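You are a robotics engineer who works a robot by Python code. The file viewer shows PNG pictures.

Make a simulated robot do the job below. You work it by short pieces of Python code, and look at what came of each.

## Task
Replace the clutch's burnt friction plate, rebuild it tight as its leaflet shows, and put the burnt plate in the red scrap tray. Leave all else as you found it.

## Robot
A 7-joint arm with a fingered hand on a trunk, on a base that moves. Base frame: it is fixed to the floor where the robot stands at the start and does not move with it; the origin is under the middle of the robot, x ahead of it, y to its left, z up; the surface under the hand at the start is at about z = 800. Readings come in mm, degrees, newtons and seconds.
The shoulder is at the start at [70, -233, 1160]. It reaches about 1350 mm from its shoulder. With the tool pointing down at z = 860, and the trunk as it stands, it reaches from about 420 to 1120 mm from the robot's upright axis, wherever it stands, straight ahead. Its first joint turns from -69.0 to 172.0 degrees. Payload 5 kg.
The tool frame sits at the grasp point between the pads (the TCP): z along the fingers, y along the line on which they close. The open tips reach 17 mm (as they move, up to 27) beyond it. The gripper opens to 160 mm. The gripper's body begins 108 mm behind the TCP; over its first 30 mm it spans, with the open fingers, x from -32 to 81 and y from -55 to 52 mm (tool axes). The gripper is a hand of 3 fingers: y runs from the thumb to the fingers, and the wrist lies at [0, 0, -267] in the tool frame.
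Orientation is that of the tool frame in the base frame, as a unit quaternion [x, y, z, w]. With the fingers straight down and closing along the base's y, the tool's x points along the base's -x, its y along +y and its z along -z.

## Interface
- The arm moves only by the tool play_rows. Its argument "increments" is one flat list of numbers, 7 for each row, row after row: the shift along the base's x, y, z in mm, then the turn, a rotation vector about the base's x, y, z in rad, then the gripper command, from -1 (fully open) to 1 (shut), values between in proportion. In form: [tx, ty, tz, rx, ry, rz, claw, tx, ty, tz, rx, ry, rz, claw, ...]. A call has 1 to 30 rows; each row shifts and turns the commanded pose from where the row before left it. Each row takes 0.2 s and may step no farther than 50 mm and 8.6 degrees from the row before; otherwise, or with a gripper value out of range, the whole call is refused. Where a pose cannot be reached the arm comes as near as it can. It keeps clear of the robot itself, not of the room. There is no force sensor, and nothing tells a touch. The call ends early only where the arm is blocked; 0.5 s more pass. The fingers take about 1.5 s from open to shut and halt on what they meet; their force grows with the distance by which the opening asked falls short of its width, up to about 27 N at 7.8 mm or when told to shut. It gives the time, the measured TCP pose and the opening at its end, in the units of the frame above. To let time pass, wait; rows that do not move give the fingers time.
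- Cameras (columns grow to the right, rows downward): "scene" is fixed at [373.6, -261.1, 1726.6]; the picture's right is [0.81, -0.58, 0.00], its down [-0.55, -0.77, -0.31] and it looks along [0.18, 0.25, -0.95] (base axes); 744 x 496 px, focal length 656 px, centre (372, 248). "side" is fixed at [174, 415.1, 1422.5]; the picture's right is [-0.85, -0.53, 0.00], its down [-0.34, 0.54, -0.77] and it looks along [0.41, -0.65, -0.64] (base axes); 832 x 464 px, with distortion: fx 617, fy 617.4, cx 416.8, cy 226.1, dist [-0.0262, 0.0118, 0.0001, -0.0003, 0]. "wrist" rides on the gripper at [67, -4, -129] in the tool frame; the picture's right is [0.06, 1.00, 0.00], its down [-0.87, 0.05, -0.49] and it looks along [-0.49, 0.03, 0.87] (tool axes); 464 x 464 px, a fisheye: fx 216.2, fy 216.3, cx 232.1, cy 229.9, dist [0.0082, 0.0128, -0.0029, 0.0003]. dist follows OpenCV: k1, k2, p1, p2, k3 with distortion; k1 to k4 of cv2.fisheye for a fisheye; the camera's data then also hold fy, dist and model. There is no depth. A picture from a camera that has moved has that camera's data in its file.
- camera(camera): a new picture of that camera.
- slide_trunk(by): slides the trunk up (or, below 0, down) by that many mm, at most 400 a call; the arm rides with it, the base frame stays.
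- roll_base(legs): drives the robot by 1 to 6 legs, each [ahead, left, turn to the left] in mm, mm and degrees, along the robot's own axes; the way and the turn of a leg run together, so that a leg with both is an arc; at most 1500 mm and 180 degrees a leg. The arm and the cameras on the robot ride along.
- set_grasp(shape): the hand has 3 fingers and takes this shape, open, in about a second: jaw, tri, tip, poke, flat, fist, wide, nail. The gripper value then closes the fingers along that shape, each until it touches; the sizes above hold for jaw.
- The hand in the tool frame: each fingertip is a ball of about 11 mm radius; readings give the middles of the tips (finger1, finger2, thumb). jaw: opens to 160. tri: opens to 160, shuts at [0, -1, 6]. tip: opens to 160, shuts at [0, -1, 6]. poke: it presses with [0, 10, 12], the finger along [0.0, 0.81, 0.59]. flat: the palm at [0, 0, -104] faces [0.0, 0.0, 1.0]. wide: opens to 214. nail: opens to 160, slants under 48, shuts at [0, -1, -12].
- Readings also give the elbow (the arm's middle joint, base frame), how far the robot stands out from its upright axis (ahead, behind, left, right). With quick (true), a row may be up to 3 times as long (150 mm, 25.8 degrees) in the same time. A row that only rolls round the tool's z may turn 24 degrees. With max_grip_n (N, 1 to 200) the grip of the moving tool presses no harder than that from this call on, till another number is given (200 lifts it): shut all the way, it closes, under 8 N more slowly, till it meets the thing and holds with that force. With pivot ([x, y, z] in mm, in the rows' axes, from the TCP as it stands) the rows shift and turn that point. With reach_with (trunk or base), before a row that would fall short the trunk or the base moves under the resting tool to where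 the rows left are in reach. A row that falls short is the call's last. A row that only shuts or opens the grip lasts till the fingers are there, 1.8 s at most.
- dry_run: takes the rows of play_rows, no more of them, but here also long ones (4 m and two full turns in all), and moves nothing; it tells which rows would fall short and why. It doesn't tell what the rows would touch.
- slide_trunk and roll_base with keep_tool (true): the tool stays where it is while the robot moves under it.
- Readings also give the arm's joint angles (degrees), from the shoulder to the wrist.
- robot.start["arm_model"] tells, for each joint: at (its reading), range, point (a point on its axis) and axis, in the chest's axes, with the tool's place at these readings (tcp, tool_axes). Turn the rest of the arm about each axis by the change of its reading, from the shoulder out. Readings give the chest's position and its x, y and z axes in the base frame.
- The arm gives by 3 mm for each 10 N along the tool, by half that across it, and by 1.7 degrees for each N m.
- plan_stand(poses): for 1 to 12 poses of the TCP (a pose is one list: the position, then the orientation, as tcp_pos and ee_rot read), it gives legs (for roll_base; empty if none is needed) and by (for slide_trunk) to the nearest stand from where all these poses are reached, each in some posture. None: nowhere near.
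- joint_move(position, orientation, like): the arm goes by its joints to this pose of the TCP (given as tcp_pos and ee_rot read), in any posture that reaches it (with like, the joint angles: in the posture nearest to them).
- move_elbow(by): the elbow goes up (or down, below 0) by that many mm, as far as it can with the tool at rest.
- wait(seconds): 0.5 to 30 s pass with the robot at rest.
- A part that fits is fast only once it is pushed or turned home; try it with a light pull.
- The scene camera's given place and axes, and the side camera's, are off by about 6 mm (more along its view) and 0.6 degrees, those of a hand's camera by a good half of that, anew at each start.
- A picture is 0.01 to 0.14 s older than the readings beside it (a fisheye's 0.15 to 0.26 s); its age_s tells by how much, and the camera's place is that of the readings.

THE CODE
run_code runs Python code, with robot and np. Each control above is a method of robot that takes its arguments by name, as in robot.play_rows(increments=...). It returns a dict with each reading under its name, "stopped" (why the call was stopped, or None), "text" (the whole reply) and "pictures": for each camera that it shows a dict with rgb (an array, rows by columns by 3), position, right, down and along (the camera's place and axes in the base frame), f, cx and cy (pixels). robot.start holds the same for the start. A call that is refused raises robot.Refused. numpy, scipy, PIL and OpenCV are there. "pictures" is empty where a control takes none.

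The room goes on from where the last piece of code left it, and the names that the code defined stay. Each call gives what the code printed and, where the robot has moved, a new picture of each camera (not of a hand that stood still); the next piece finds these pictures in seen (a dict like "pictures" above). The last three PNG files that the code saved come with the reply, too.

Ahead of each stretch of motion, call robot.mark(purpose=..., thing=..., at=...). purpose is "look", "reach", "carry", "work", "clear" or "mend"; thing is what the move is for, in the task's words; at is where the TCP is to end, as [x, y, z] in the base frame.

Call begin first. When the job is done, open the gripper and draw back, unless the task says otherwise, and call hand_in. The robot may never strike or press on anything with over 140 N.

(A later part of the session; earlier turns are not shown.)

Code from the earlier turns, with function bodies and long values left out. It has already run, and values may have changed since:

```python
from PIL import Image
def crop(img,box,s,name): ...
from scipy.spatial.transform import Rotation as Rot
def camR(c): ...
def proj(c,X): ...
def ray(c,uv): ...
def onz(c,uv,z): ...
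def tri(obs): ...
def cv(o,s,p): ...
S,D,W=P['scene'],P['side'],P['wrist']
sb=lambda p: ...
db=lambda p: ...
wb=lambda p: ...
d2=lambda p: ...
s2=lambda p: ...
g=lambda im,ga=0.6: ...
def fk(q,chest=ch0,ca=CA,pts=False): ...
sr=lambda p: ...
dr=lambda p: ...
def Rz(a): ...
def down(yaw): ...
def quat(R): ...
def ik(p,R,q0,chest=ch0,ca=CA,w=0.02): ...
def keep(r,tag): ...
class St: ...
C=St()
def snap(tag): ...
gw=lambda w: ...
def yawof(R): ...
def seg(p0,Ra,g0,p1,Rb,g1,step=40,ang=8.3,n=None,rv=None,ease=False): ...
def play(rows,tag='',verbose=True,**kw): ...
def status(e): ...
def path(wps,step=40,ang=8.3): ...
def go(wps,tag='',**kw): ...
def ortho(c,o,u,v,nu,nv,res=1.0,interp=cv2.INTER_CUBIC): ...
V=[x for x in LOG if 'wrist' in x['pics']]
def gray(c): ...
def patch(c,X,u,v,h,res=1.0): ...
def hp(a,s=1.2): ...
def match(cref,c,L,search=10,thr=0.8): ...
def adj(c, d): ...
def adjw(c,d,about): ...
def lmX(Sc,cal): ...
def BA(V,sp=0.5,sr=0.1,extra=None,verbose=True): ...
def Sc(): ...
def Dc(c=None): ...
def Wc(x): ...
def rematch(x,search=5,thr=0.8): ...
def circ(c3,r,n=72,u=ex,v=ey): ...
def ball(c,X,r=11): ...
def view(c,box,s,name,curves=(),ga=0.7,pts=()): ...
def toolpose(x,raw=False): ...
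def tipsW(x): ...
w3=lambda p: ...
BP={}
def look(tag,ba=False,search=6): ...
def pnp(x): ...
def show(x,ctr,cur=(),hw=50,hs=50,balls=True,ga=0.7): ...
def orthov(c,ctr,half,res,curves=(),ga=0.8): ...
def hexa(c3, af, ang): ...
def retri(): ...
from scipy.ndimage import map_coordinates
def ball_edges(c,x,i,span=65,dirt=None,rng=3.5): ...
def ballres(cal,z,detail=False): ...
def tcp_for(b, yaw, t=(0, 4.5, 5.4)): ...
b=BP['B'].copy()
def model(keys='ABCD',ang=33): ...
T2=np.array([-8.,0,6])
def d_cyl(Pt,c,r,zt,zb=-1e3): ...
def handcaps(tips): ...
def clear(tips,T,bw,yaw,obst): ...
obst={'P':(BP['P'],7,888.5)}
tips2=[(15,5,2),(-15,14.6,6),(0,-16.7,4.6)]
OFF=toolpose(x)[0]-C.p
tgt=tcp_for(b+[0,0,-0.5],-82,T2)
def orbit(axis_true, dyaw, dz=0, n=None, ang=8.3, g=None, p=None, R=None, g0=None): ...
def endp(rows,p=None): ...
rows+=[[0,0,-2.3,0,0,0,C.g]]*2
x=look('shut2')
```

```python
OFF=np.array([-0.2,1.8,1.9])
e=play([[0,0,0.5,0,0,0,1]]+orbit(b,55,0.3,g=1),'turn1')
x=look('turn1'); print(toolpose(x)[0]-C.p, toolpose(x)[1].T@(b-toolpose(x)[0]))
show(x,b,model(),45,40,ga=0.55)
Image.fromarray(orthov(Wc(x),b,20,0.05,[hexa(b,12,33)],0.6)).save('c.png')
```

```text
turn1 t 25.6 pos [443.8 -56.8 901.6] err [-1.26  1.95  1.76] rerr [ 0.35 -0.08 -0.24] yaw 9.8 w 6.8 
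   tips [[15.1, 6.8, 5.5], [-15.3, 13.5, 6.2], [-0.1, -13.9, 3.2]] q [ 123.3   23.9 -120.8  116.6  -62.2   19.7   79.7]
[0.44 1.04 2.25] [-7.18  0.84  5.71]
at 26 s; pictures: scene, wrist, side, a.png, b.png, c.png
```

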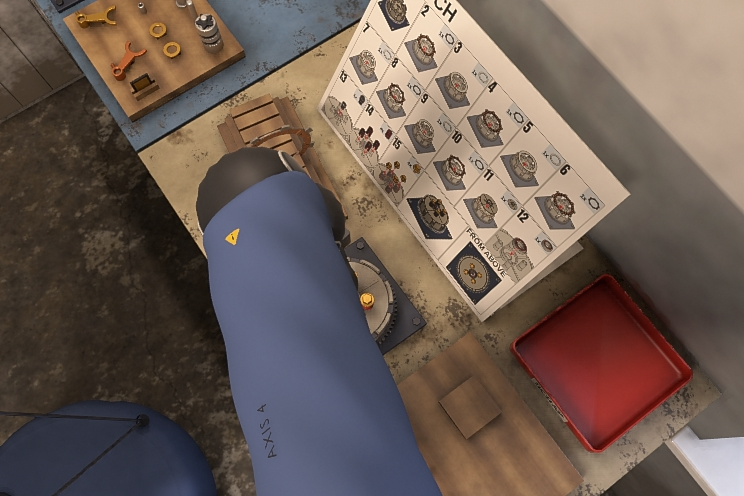

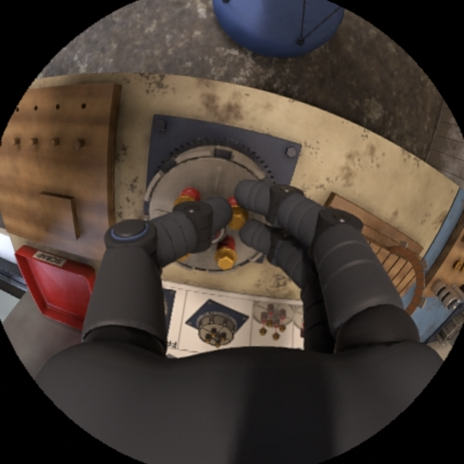

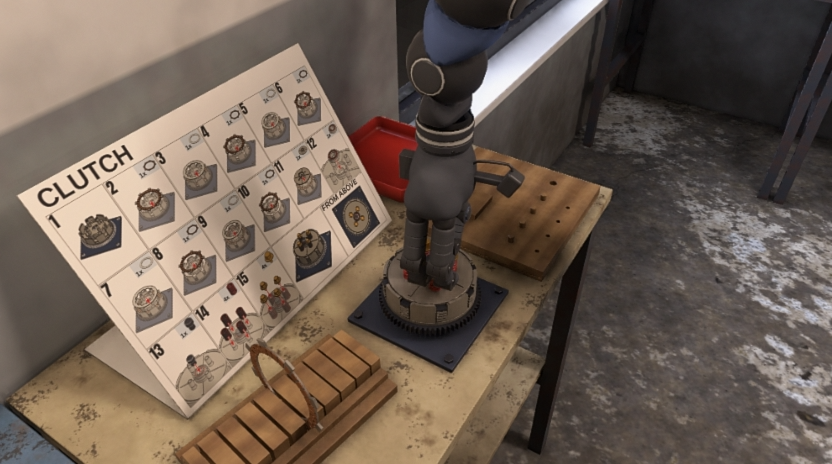

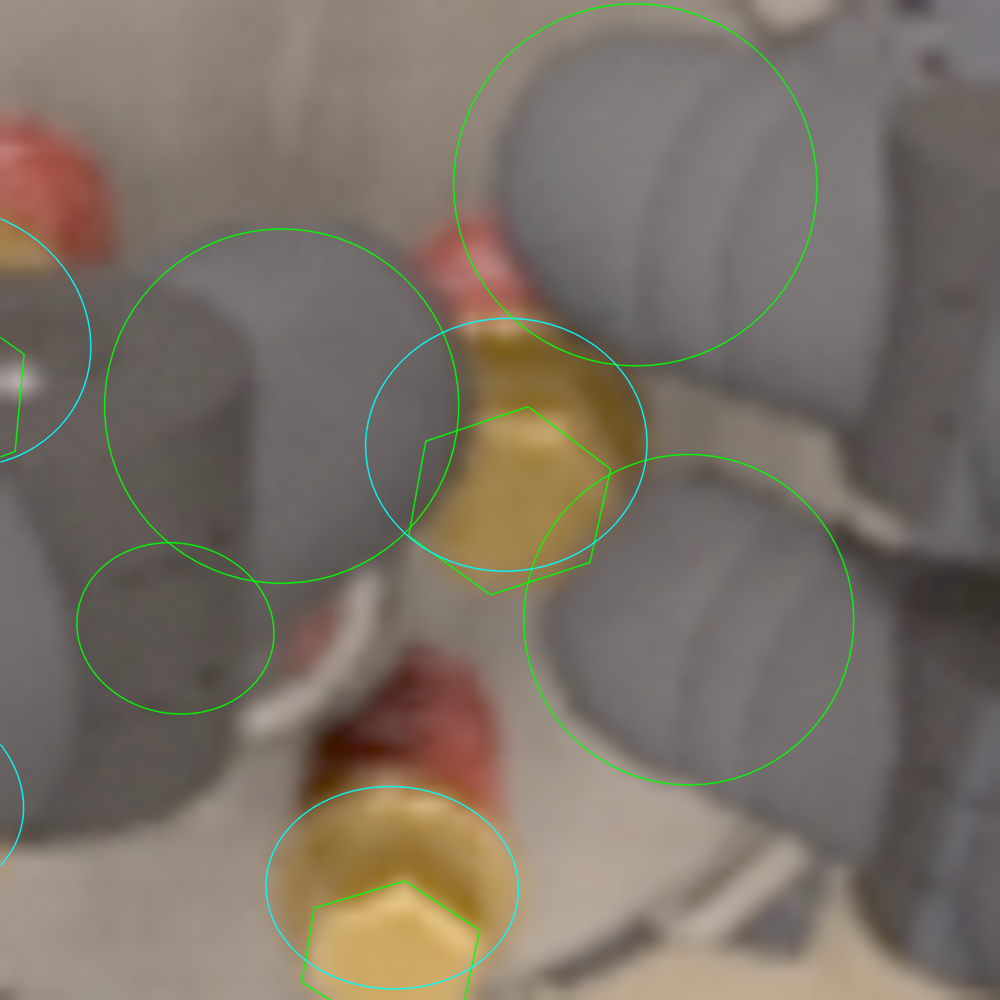

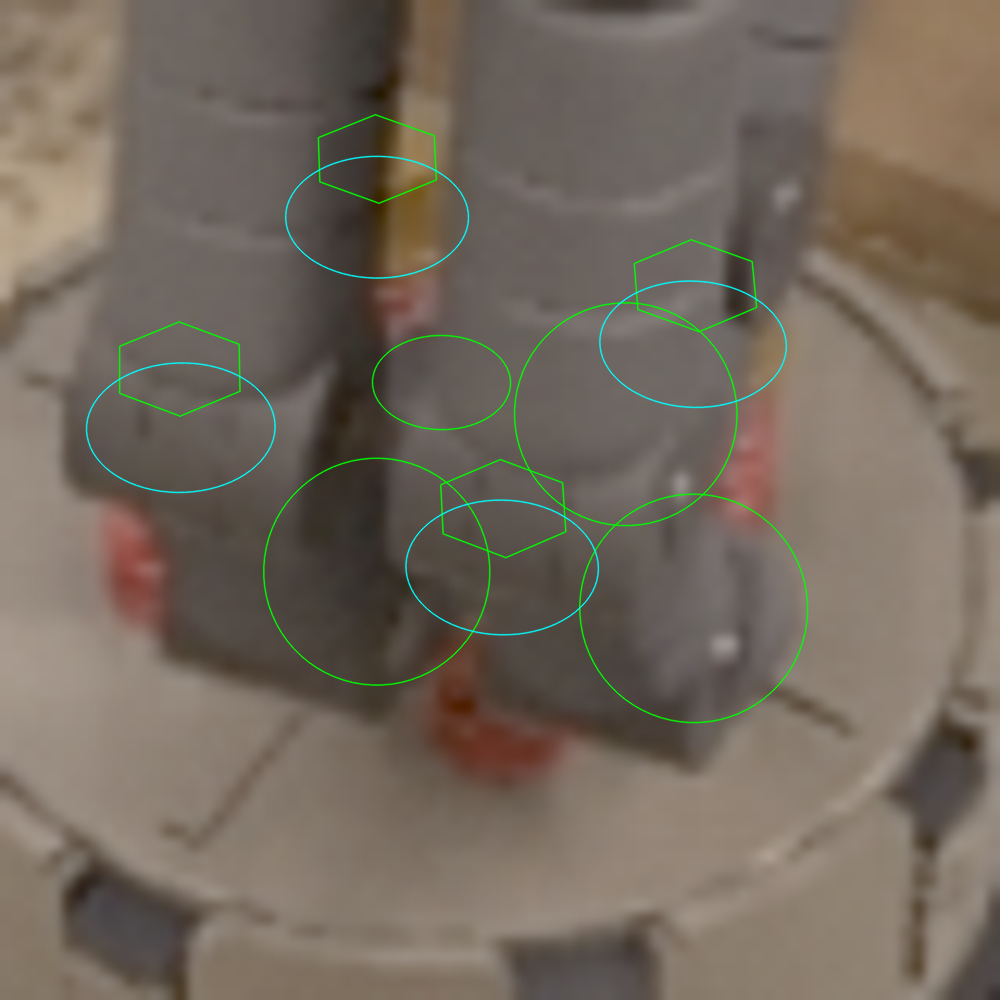

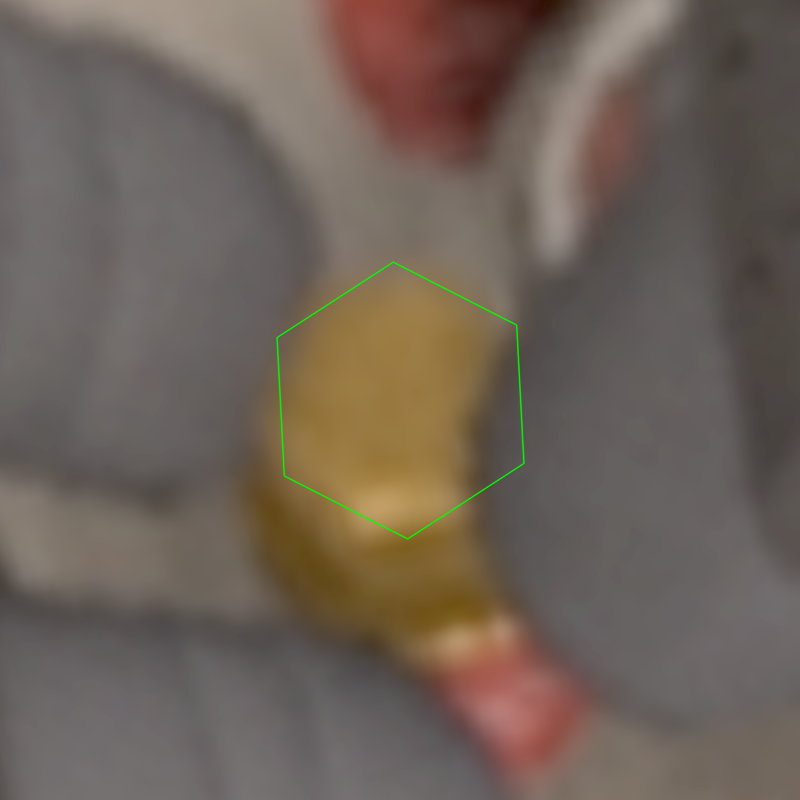

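```python
e=play(orbit(b,27,0.3,g=1),'turn1b')
x=look('turn1b'); print(toolpose(x)[0]-C.p, toolpose(x)[1].T@(b-toolpose(x)[0]))
show(x,b,model(),45,40,ga=0.55)
def pin(x): return yawof(toolpose(x)[1])+64.4
Image.fromarray(orthov(Wc(x),b,20,0.05,[hexa(b,12,pin(x))],0.6)).save('c.png')
```

```text
turn1b t 26.8 pos [446.  -61.8 901.3] err [-0.43  0.27  1.16] rerr [ 0.25 -0.04 -0.02] yaw 37.0 w 5.6 
   tips [[15.1, 6.8, 5.5], [-15.1, 14.3, 6.0], [-0.3, -13.3, 4.2]] q [ 125.3   23.2 -123.7  116.7  -59.4   20.6   52.8]
[0.53 0.36 2.7 ] [-7.95  1.5   6.48]
at 27 s; pictures: scene, wrist, side, a.png, b.png, c.png
```

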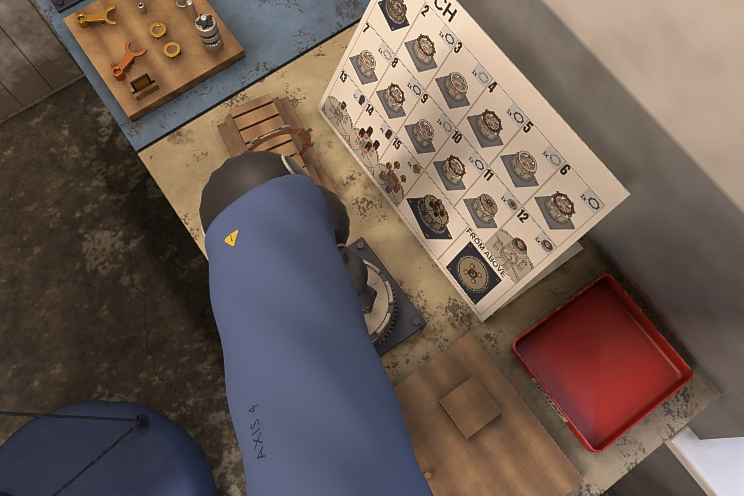

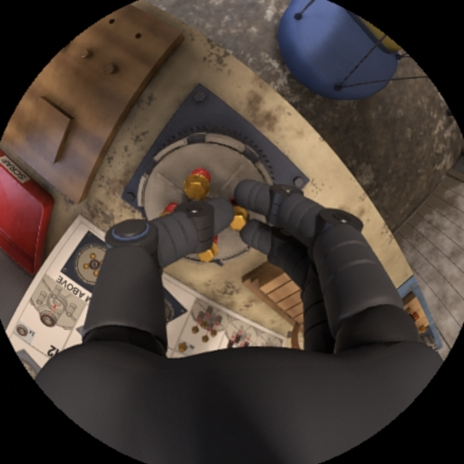

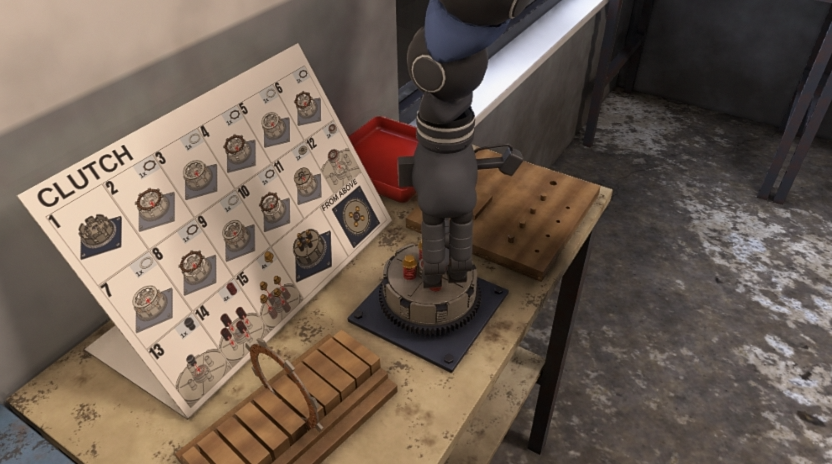

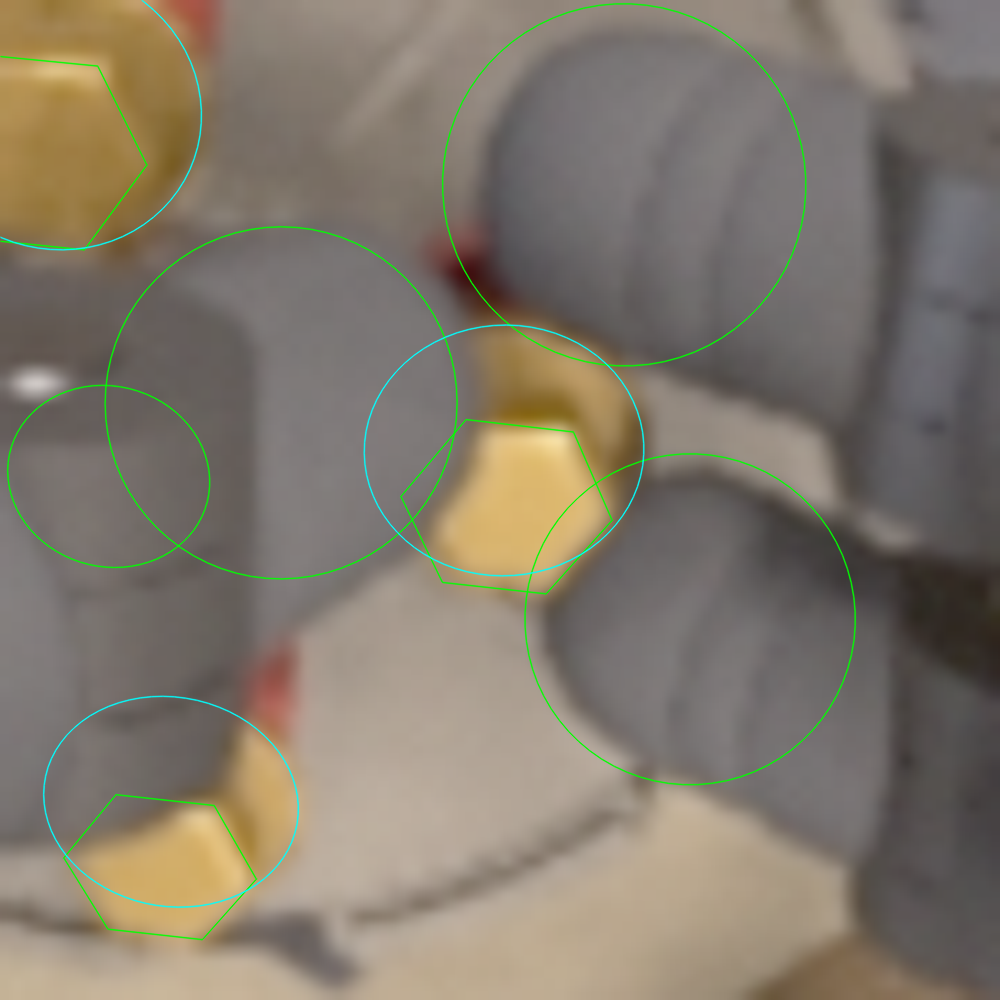

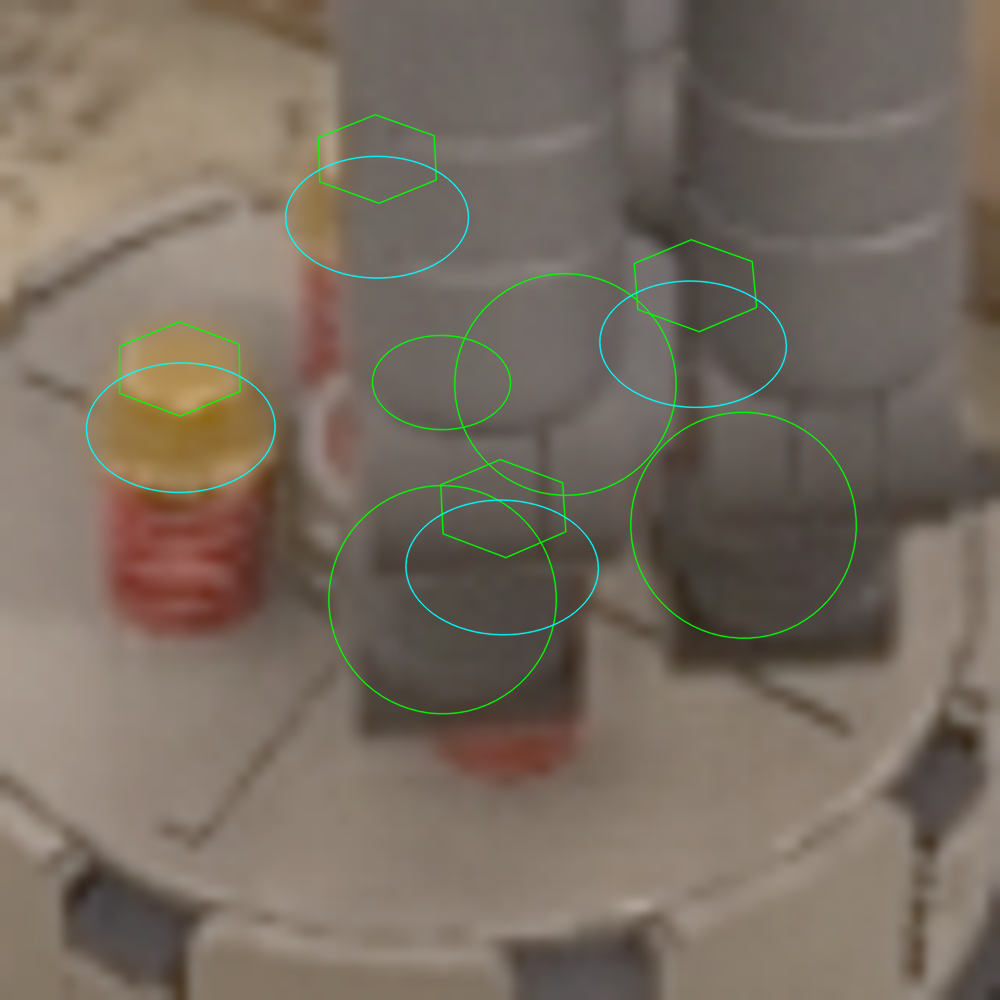

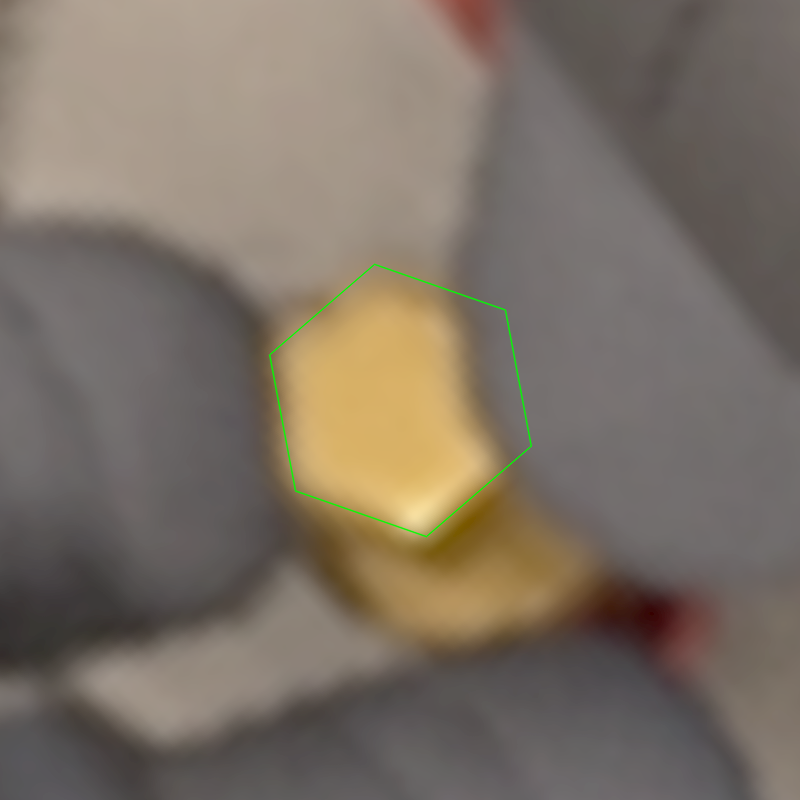

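```python
def ret_rows(b,dyaw,dz=0,lift=4,w=14,p=None):
    rows=[[0,0,0,0,0,0,gw(w)]]
    o=orbit(b,dyaw,dz,ang=22,g=gw(w),p=p); o[0][2]+=lift; o[-1][2]-=lift*0.4
    return rows+o+[[0,0,-lift*0.6,0,0,0,gw(w)]]
def fwd_rows(b,dyaw,dz=0,p=None,ang=18):
    return [[0,0,0,0,0,0,1]]+orbit(b,dyaw,dz,ang=ang,g=1,p=p)
def cmdyaw(): return yawof(C.R)
def sidecrop(x,ctr,h=22,s=14,cur=()):
    d=Dc(x['pics']['side']); u=proj(d,ctr)[0].round().astype(int)
    return view(d,(u[0]-h,u[1]-h,u[0]+h,u[1]+h),s,None,cur,0.55)
def wristcrop(x,ctr,h=28,s=11,cur=()):
    d=Wc(x); u=proj(d,ctr)[0].round().astype(int)
    return view(d,(u[0]-h,u[1]-h,u[0]+h,u[1]+h),s,None,cur,0.55)
def rel(x,b): 
    p,R=toolpose(x); return R.T@(b-p)
ims=[]
try:
    for i in range(2):
        e=play(ret_rows(b,-66-cmdyaw(),0.2),'open',max_grip_n=15)
        x=look('open'); print(rel(x,b)); ims.append(np.vstack([sidecrop(x,b,cur=model('B')),wristcrop(x,b,cur=model('B'))]))
        e=play(fwd_rows(b,106,0.3),'fwd')
        x=look('fwd'); print(rel(x,b)); 
except robot.Refused as ex_: print('refused',ex_)
if ims:
    Image.fromarray(np.hstack(ims)).save('a.png'); Image.fromarray(orthov(Wc(x),b,20,0.05,[hexa(b,12,pin(x))],0.6)).save('c.png')
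```

```text
refused row 2 steps farther than a row can; nothing moved
at 27 s; pictures: scene, wrist, side
```

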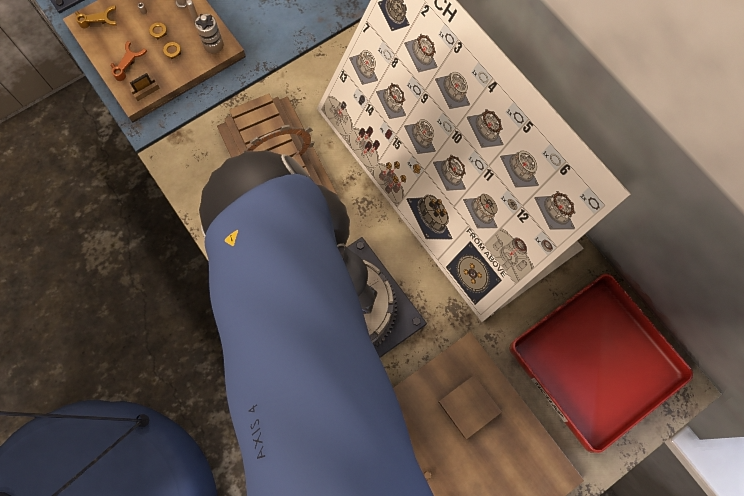

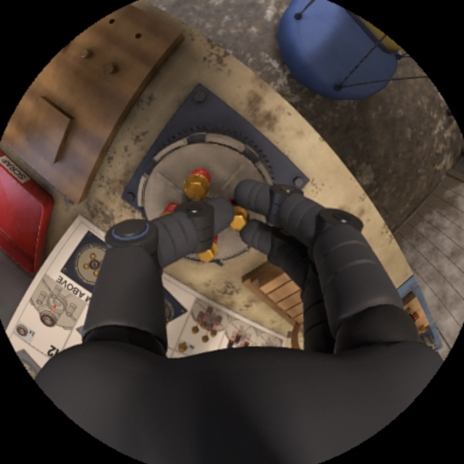

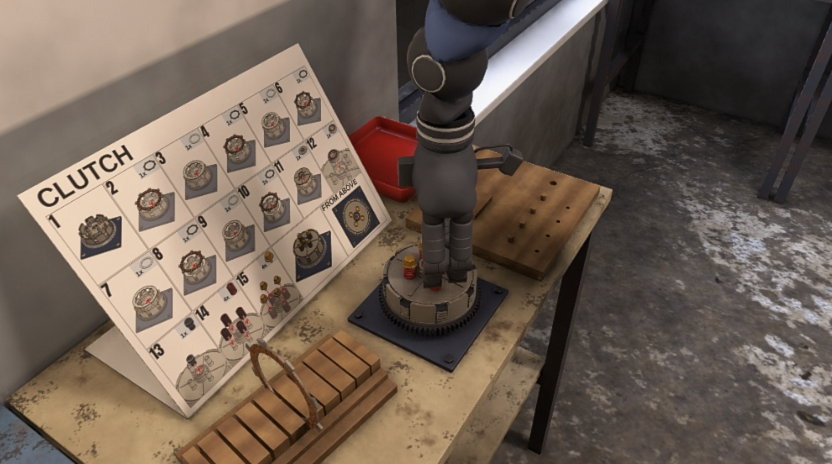

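```python
def playp(rows,axis_true,tag='',verbose=True,**kw):
    # rows shift and turn the point of the hand that now lies on the upright line through axis_true
    for i in range(0,len(rows),30):
        ch=rows[i:i+30]
        if i==0: pv=np.array([axis_true[0]-OFF[0]-C.p[0],axis_true[1]-OFF[1]-C.p[1],0.])
        r=robot.play_rows(increments=[float(x) for row in ch for x in row],pivot=[float(t) for t in pv],**kw)
        for row in ch:
            Q=Rot.from_rotvec(row[3:6]).as_matrix(); a=C.p+pv+np.array(row[:3]); pv=Q@pv; C.p=a-pv; C.R=Q@C.R; C.g=row[6]
        C.r=r
        if r['stopped']: print('STOPPED',r['stopped'],r['text']); break
    e=keep(r,tag); e['cp']=C.p.copy(); e['cR']=C.R.copy()
    if verbose: status(e)
    return e
def rolls(dyaw,g,ang=22):
    k=int(np.ceil(abs(dyaw)/ang-1e-6)); return [[0,0,0,0,0,np.radians(dyaw/k),g] for _ in range(k)]
def ret_rows(dyaw,dz=0,lift=4,w=14):
    g_=gw(w); return [[0,0,0,0,0,0,g_],[0,0,lift,0,0,0,g_]]+rolls(dyaw,g_)+[[0,0,dz-lift,0,0,0,g_]]
def fwd_rows(dyaw,ang=18): return [[0,0,0,0,0,0,1]]+rolls(dyaw,1,ang)
ims=[]
try:
    for i in range(2):
        e=playp(ret_rows(-66-cmdyaw(),0.3),b,'open',max_grip_n=15)
        x=look('open'); print(rel(x,b)); ims.append(np.vstack([sidecrop(x,b,cur=model('B')),wristcrop(x,b,cur=model('B'))]))
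        e=playp(fwd_rows(106),b,'fwd')
        x=look('fwd'); print(rel(x,b)); 
except robot.Refused as ex_: print('refused',ex_)
if ims:
    Image.fromarray(np.hstack(ims)).save('a.png'); Image.fromarray(orthov(Wc(x),b,20,0.05,[hexa(b,12,pin(x))],0.6)).save('c.png')
```

```text
refused row 3 steps farther than a row can; nothing moved
at 27 s; pictures: scene, wrist, side
```

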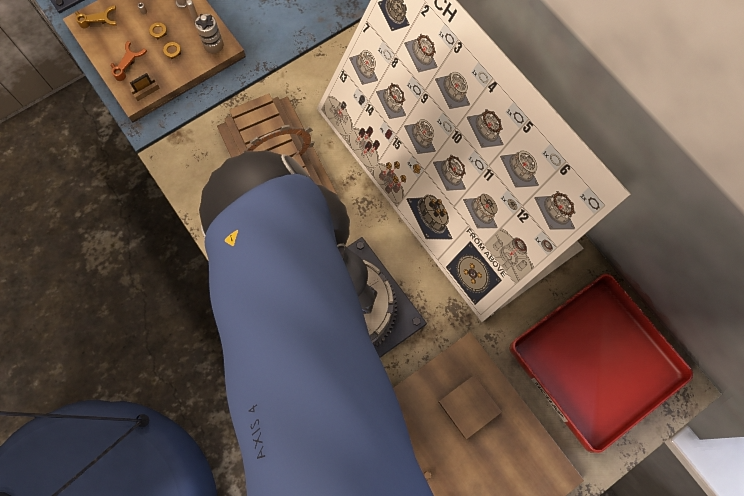

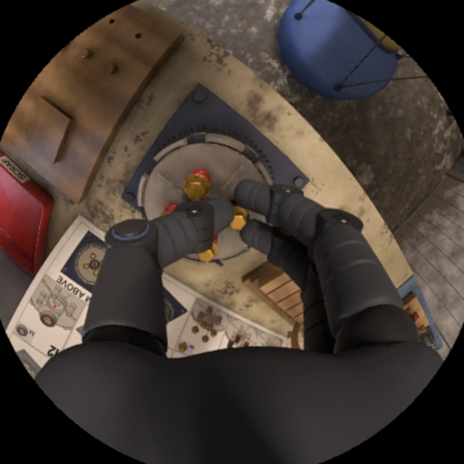

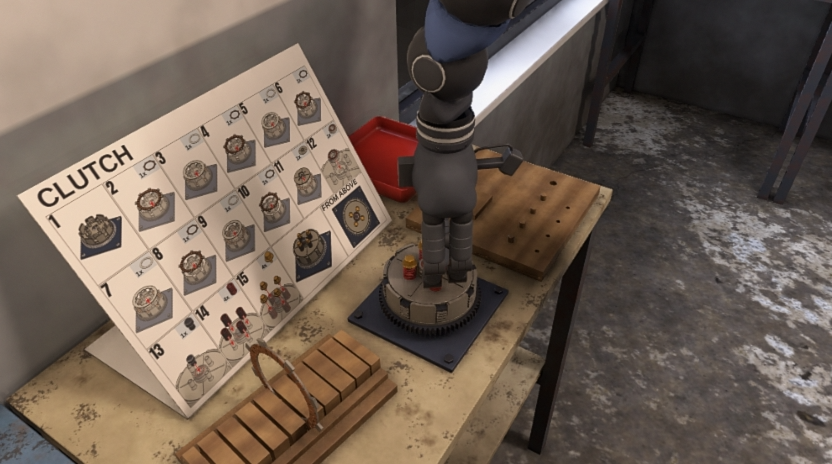

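```python
def ret_rows(b,dyaw,dz=0,lift=4,w=14,p=None,ang=16):
    g_=gw(w); o=orbit(b,dyaw,0,ang=ang,g=g_,p=p); o[0][2]+=lift
    return [[0,0,0,0,0,0,g_]]+o+[[0,0,dz-lift,0,0,0,g_]]
def fwd_rows(b,dyaw,dz=0,p=None,ang=14): return [[0,0,0,0,0,0,1]]+orbit(b,dyaw,dz,ang=ang,g=1,p=p)
ims=[]
try:
    for i in range(2):
        e=play(ret_rows(b,-66-cmdyaw(),0.2),'open',max_grip_n=15,quick=True)
        x=look('open'); print(rel(x,b)); ims.append(np.vstack([sidecrop(x,b,cur=model('B')),wristcrop(x,b,cur=model('B'))]))
        e=play(fwd_rows(b,106,0.2),'fwd',quick=True)
        x=look('fwd'); print(rel(x,b)); 
except robot.Refused as ex_: print('refused',ex_)
if ims:
    Image.fromarray(np.hstack(ims)).save('a.png'); Image.fromarray(orthov(Wc(x),b,20,0.05,[hexa(b,12,pin(x))],0.6)).save('c.png')
```

```text
open t 29.7 pos [449.4 -47.7 903.2] err [-0.27  2.76  2.86] rerr [ 0.06  0.1  -0.08] yaw -66.1 w 14.4 
   tips [[15.4, 18.2, 6.7], [-14.6, 14.5, 5.3], [-0.2, -18.7, 5.4]] q [ 119.1   24.6 -115.1  115.1  -67.9   18.4  154.6]
[-8.62 -0.36  7.67]
fwd t 32.2 pos [445.7 -61.  903.1] err [-0.97  1.39  2.56] rerr [-0.04  0.11 -0.01] yaw 40.0 w 4.5 
   tips [[15.0, 1.6, 2.3], [-15.3, 14.0, 5.6], [0.6, -12.7, 4.4]] q [ 125.4   23.  -124.   116.6  -59.3   20.8   49.7]
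[-8.42  1.4   6.33]
open t 35.1 pos [448.1 -48.6 903.5] err [-1.57  1.86  2.76] rerr [ 0.22  0.13 -0.17] yaw -66.2 w 12.9 
   tips [[15.2, 17.3, 5.8], [-15.1, 15.1, 6.1], [0.4, -18.4, 5.7]] q [ 119.3   24.8 -115.1  115.2  -67.9   18.7  154.5]
[-7.83  0.54  8.38]
fwd t 37.7 pos [445.7 -60.5 902.6] err [-0.97  1.89  1.66] rerr [-0.   -0.   -0.38] yaw 39.6 w 2.0 
   tips [[14.7, 7.6, 4.9], [-15.1, 14.2, 6.4], [-0.2, -11.7, 5.2]] q [ 125.6   23.  -123.9  116.6  -59.3   20.8   50. ]
[-7.67  2.03  8.11]
at 38 s; pictures: scene, wrist, side, a.png, c.png
```

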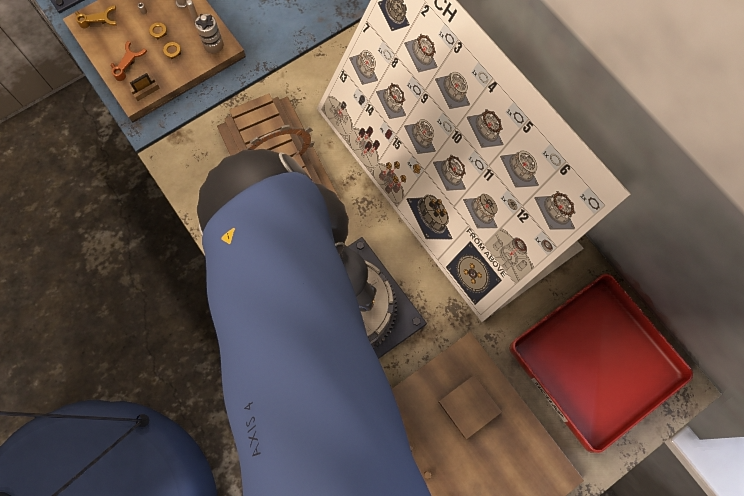

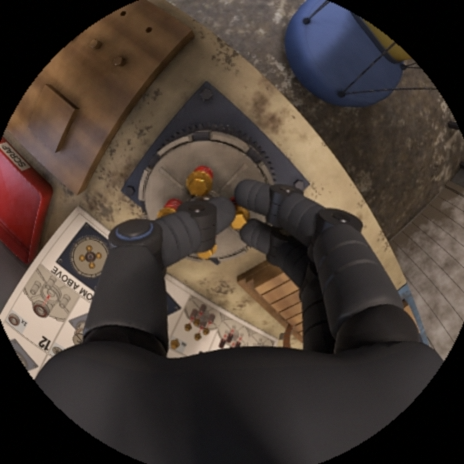

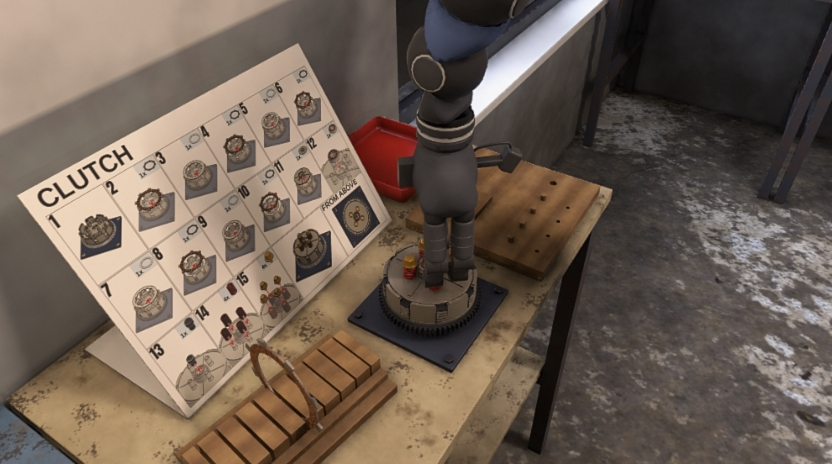

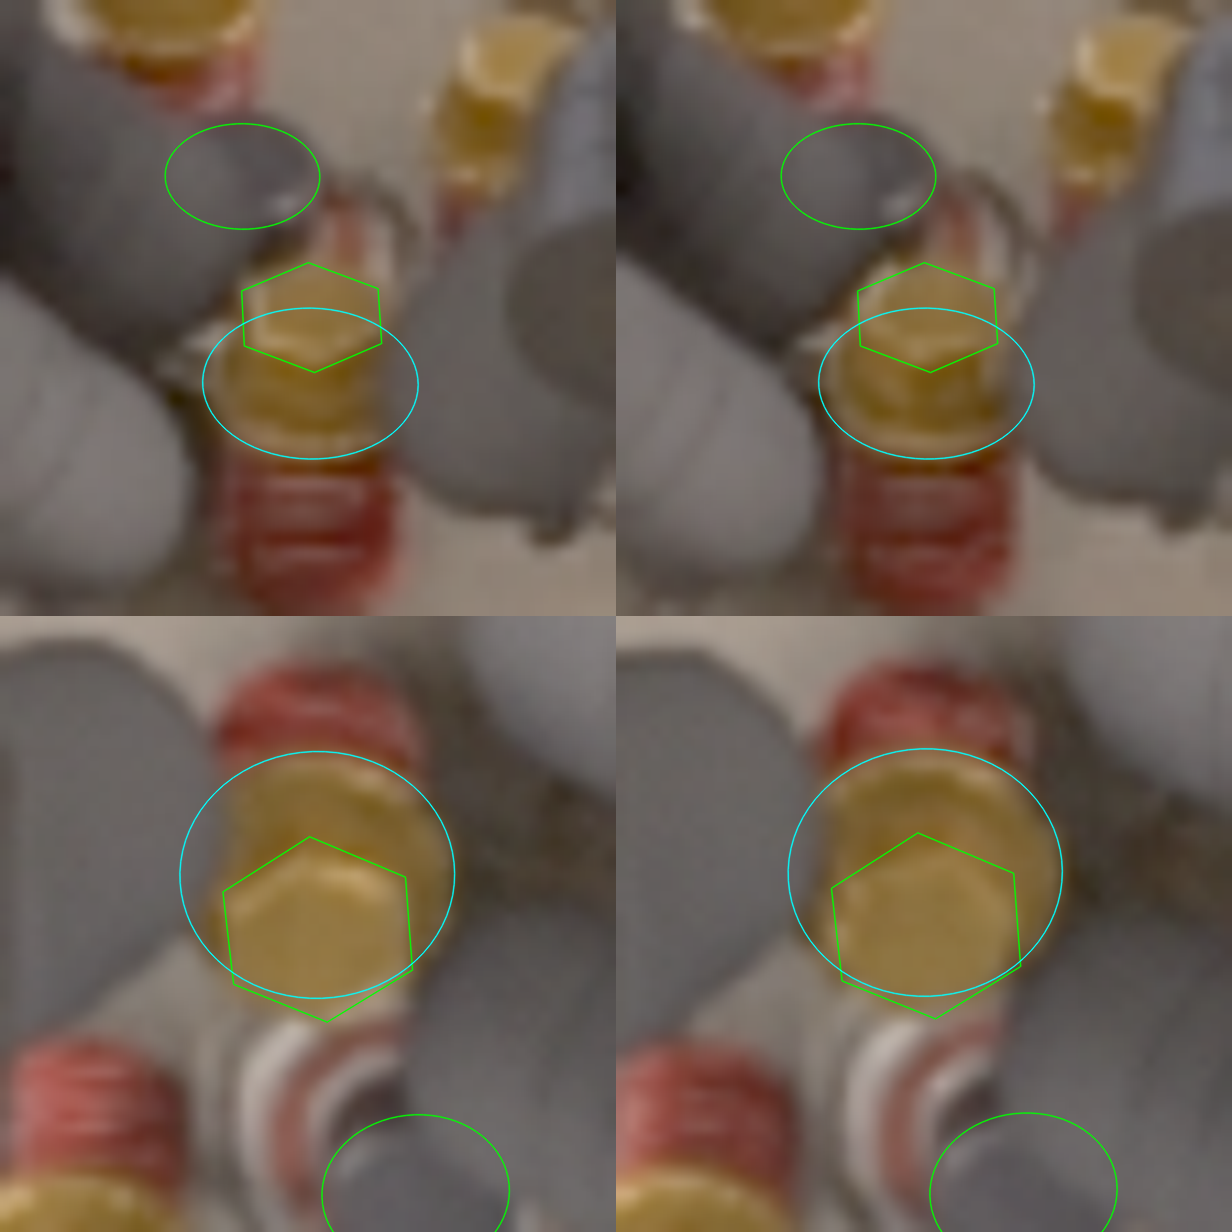

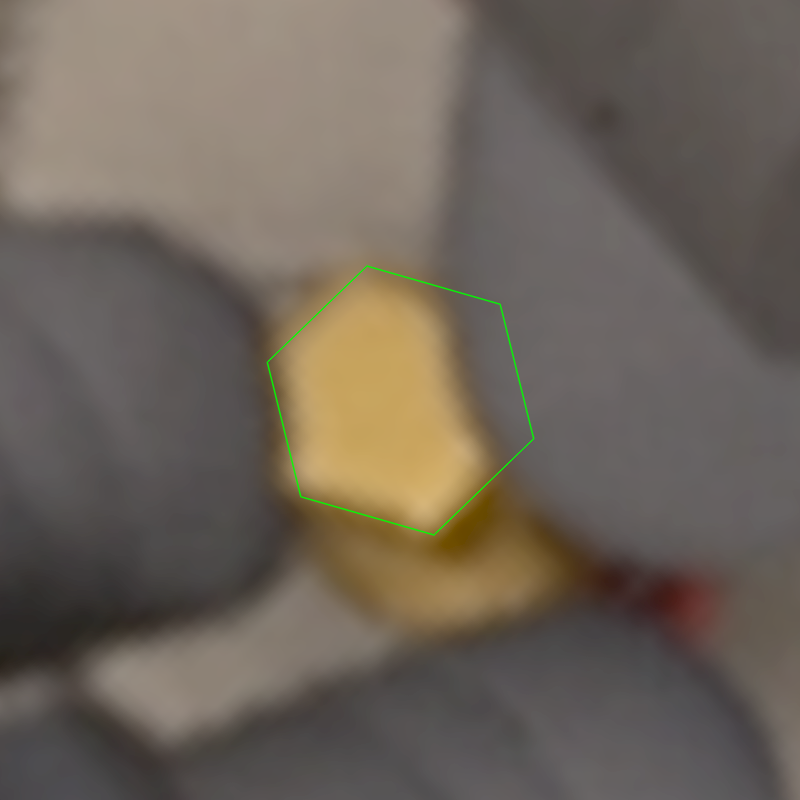

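```python
def flange_z(pic,b,z0=-18,z1=6):
    d=Dc(pic); v=d['position'][:2]-b[:2]; v/=np.linalg.norm(v); t=np.array([-v[1],v[0]])
    zs=np.arange(z0,z1,0.05); prof=0; im=pic['rgb'].astype(float)
    for s in np.arange(-3,3.1,1):
        xy=b[:2]+v*np.sqrt(9.3**2-s*s)+t*s
        uv=proj(d,np.c_[np.tile(xy,(len(zs),1)),896.4+zs])
        prof=prof+np.stack([map_coordinates(im[...,k],[uv[:,1],uv[:,0]],order=1) for k in range(3)],1)
    q=prof[:,1]/prof[:,0]; lo_=np.percentile(q,10); hi_=np.percentile(q[len(q)//2:],70); m=(lo_+hi_)/2
    idx=np.where((q[:-1]<m)&(q[1:]>=m))[0]
    return zs[idx].round(2)
print('start',flange_z(D,b))
for y in V:
    if y['tag'] in('pre1b','pre2b','pre3','open'): print(y['tag'],flange_z(y['pics']['side'],b))
ims=[]
for i in range(3):
    e=play(ret_rows(b,-61-cmdyaw(),0.0),'open',quick=True)
    x=look('open'); print(rel(x,b),flange_z(x['pics']['side'],b)); ims.append(np.vstack([sidecrop(x,b,s=11,cur=model('B')),wristcrop(x,b,22,cur=model('B'))]))
    e=play(fwd_rows(b,103,0.2),'fwd',quick=True)
    x=look('fwd'); print(rel(x,b)); 
Image.fromarray(np.hstack(ims)).save('a.png'); Image.fromarray(orthov(Wc(x),b,20,0.05,[hexa(b,12,pin(x))],0.6)).save('c.png')
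```

```text
start [-8.55]
pre1b [-9.3]
pre2b [-8.7]
pre3 [-8.45]
open [-8.8]
open [-8.75]
open t 40.6 pos [447.7 -48.7 903.4] err [-1.37  2.04  2.46] rerr [ 0.1  -0.06 -0.02] yaw -61.0 w 14.2 
   tips [[15.3, 17.5, 5.7], [-14.7, 15.1, 4.9], [0.2, -19.1, 5.3]] q [ 119.3   24.6 -115.6  115.2  -67.4   18.5  149.6]
[-7.69 -0.36  7.38] [-8.55]
fwd t 43.1 pos [444.6 -60.4 904.9] err [-2.24  2.2   3.76] rerr [ 0.15 -0.07  0.56] yaw 42.6 w 6.1 
   tips [[15.4, 7.2, 5.5], [-14.7, 11.9, 4.5], [0.2, -13.6, 4.1]] q [ 125.6   22.9 -124.1  116.6  -59.1   20.8   47.3]
[-8.02  0.6   7.77]
open t 45.8 pos [446.9 -49.  902.7] err [-2.17  1.74  1.56] rerr [-0.    0.   -0.08] yaw -61.1 w 12.6 
   tips [[14.8, 17.5, 6.3], [-14.9, 13.7, 5.5], [-0.4, -19.3, 5.1]] q [ 119.5   24.6 -115.6  115.3  -67.5   18.7  149.7]
[-8.02 -0.28  7.79] [-8.35]
fwd t 48.1 pos [444.9 -62.2 903.3] err [-1.94  0.4   1.96] rerr [ 0.4  -0.09  0.31] yaw 42.3 w 3.4 
   tips [[14.9, 6.5, 5.1], [-14.7, 13.3, 5.7], [-1.1, -12.7, 3.9]] q [ 125.6   23.2 -124.1  116.8  -58.9   20.7   47.4]
[-7.19 -0.05  7.94]
open t 51.0 pos [447.7 -49.2 903.3] err [-1.37  1.54  1.96] rerr [0.22 0.14 0.33] yaw -60.7 w 14.9 
   tips [[15.1, 16.6, 5.0], [-15.9, 14.9, 4.2], [0.2, -18.0, 4.9]] q [ 119.4   24.7 -115.5  115.1  -67.5   18.7  149.1]
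[-7.24 -0.08  7.35] [-8.45]
fwd t 53.7 pos [446.  -60.  903.6] err [-0.84  2.6   2.06] rerr [ 0.19 -0.17  0.71] yaw 42.7 w 6.6 
   tips [[15.3, 6.9, 4.3], [-15.2, 11.3, 5.3], [-0.1, -14.4, 4.2]] q [ 125.7   23.  -124.1  116.7  -59.    20.6   47.1]
[-7.39  0.7   7.68]
at 54 s; pictures: scene, wrist, side, a.png, c.png
```

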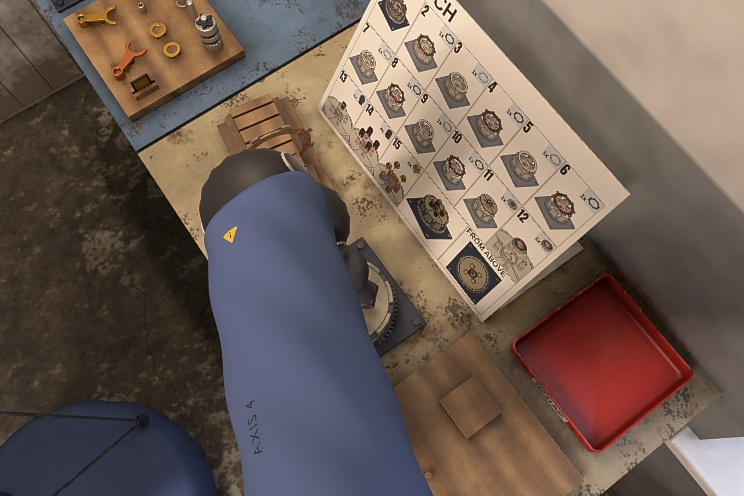

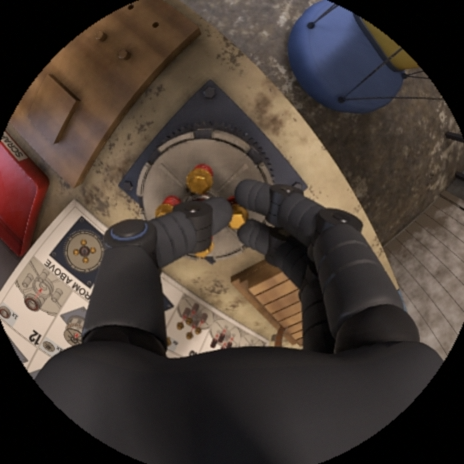

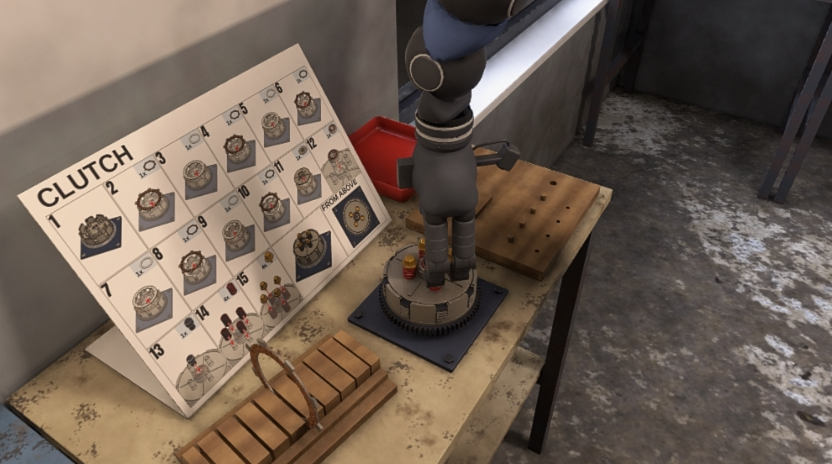

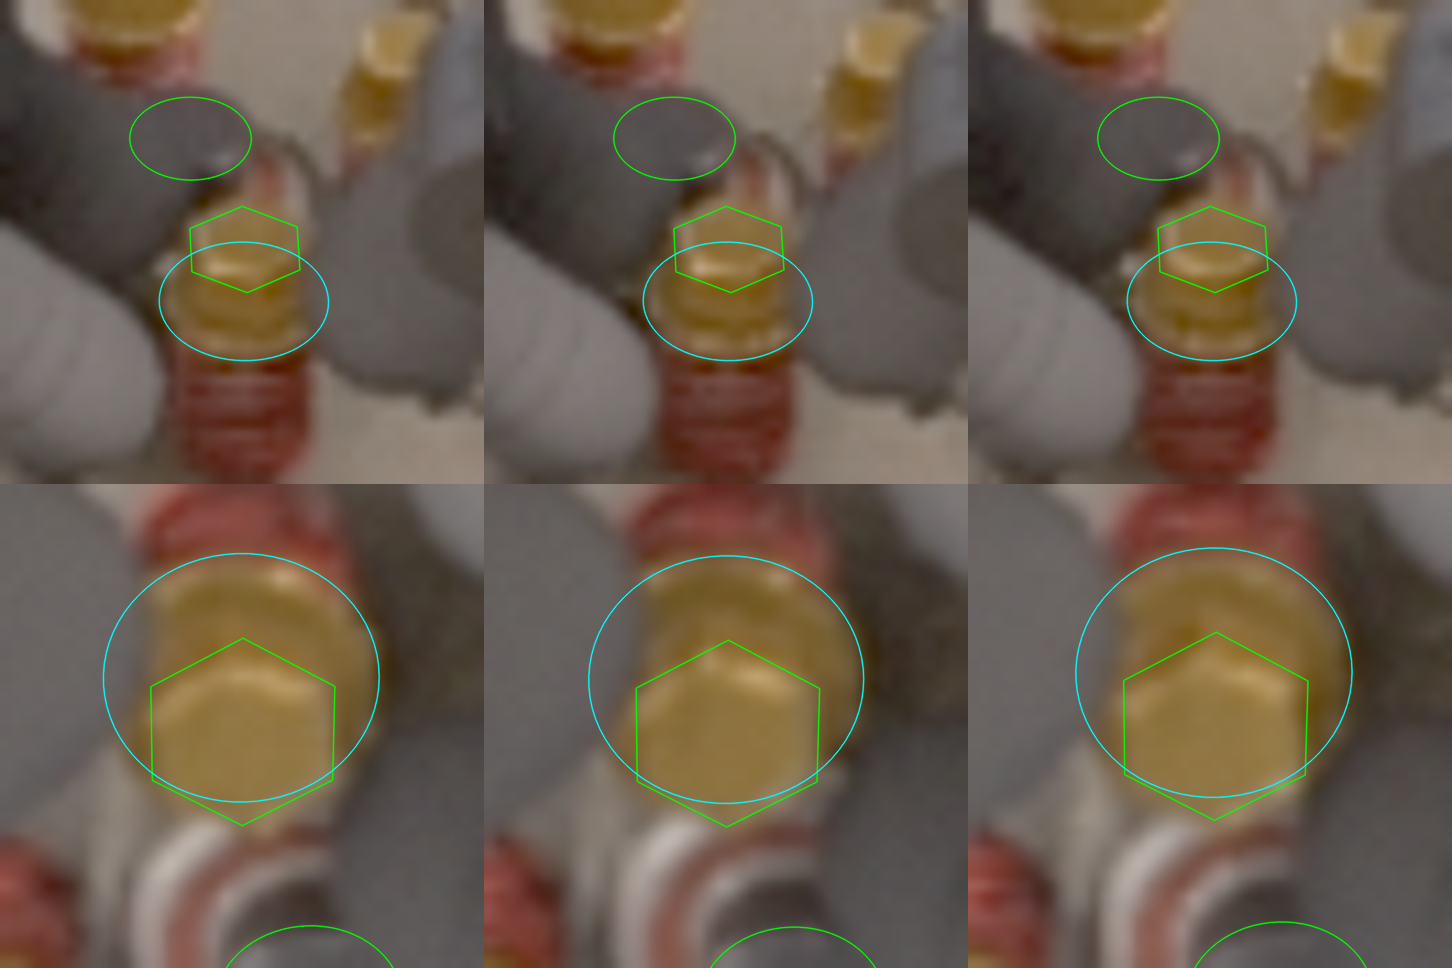

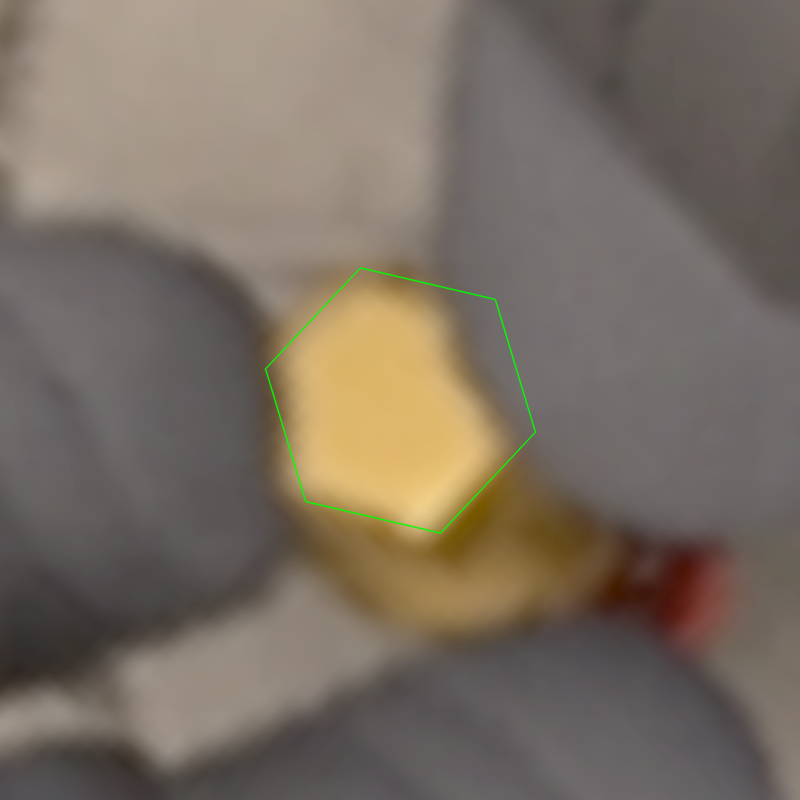

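```python
robot.mark(purpose='work',thing='clutch bolt',at=list(map(float,C.p+OFF+[0,0,7])))
e=play([[0,0,2.33,0,0,0,1]]*3,'pull')
x=look('pull'); print(rel(x,b),toolpose(x)[0]-C.p)
show(x,b,model(),45,40,ga=0.55)
```

```text
pull t 54.8 pos [446.8 -61.1 906.8] err [-0.04  1.5  -1.73] rerr [-0.07 -0.15  0.45] yaw 42.5 w 3.7 
   tips [[14.5, 2.1, 3.2], [-15.7, 10.7, 5.7], [-0.5, -11.3, 2.9]] q [ 125.9   22.9 -123.9  116.7  -59.4   20.9   47.4]
[-7.61  1.52 10.67] [ 1.    0.59 -1.47]
at 55 s; pictures: scene, wrist, side, a.png, b.png
```

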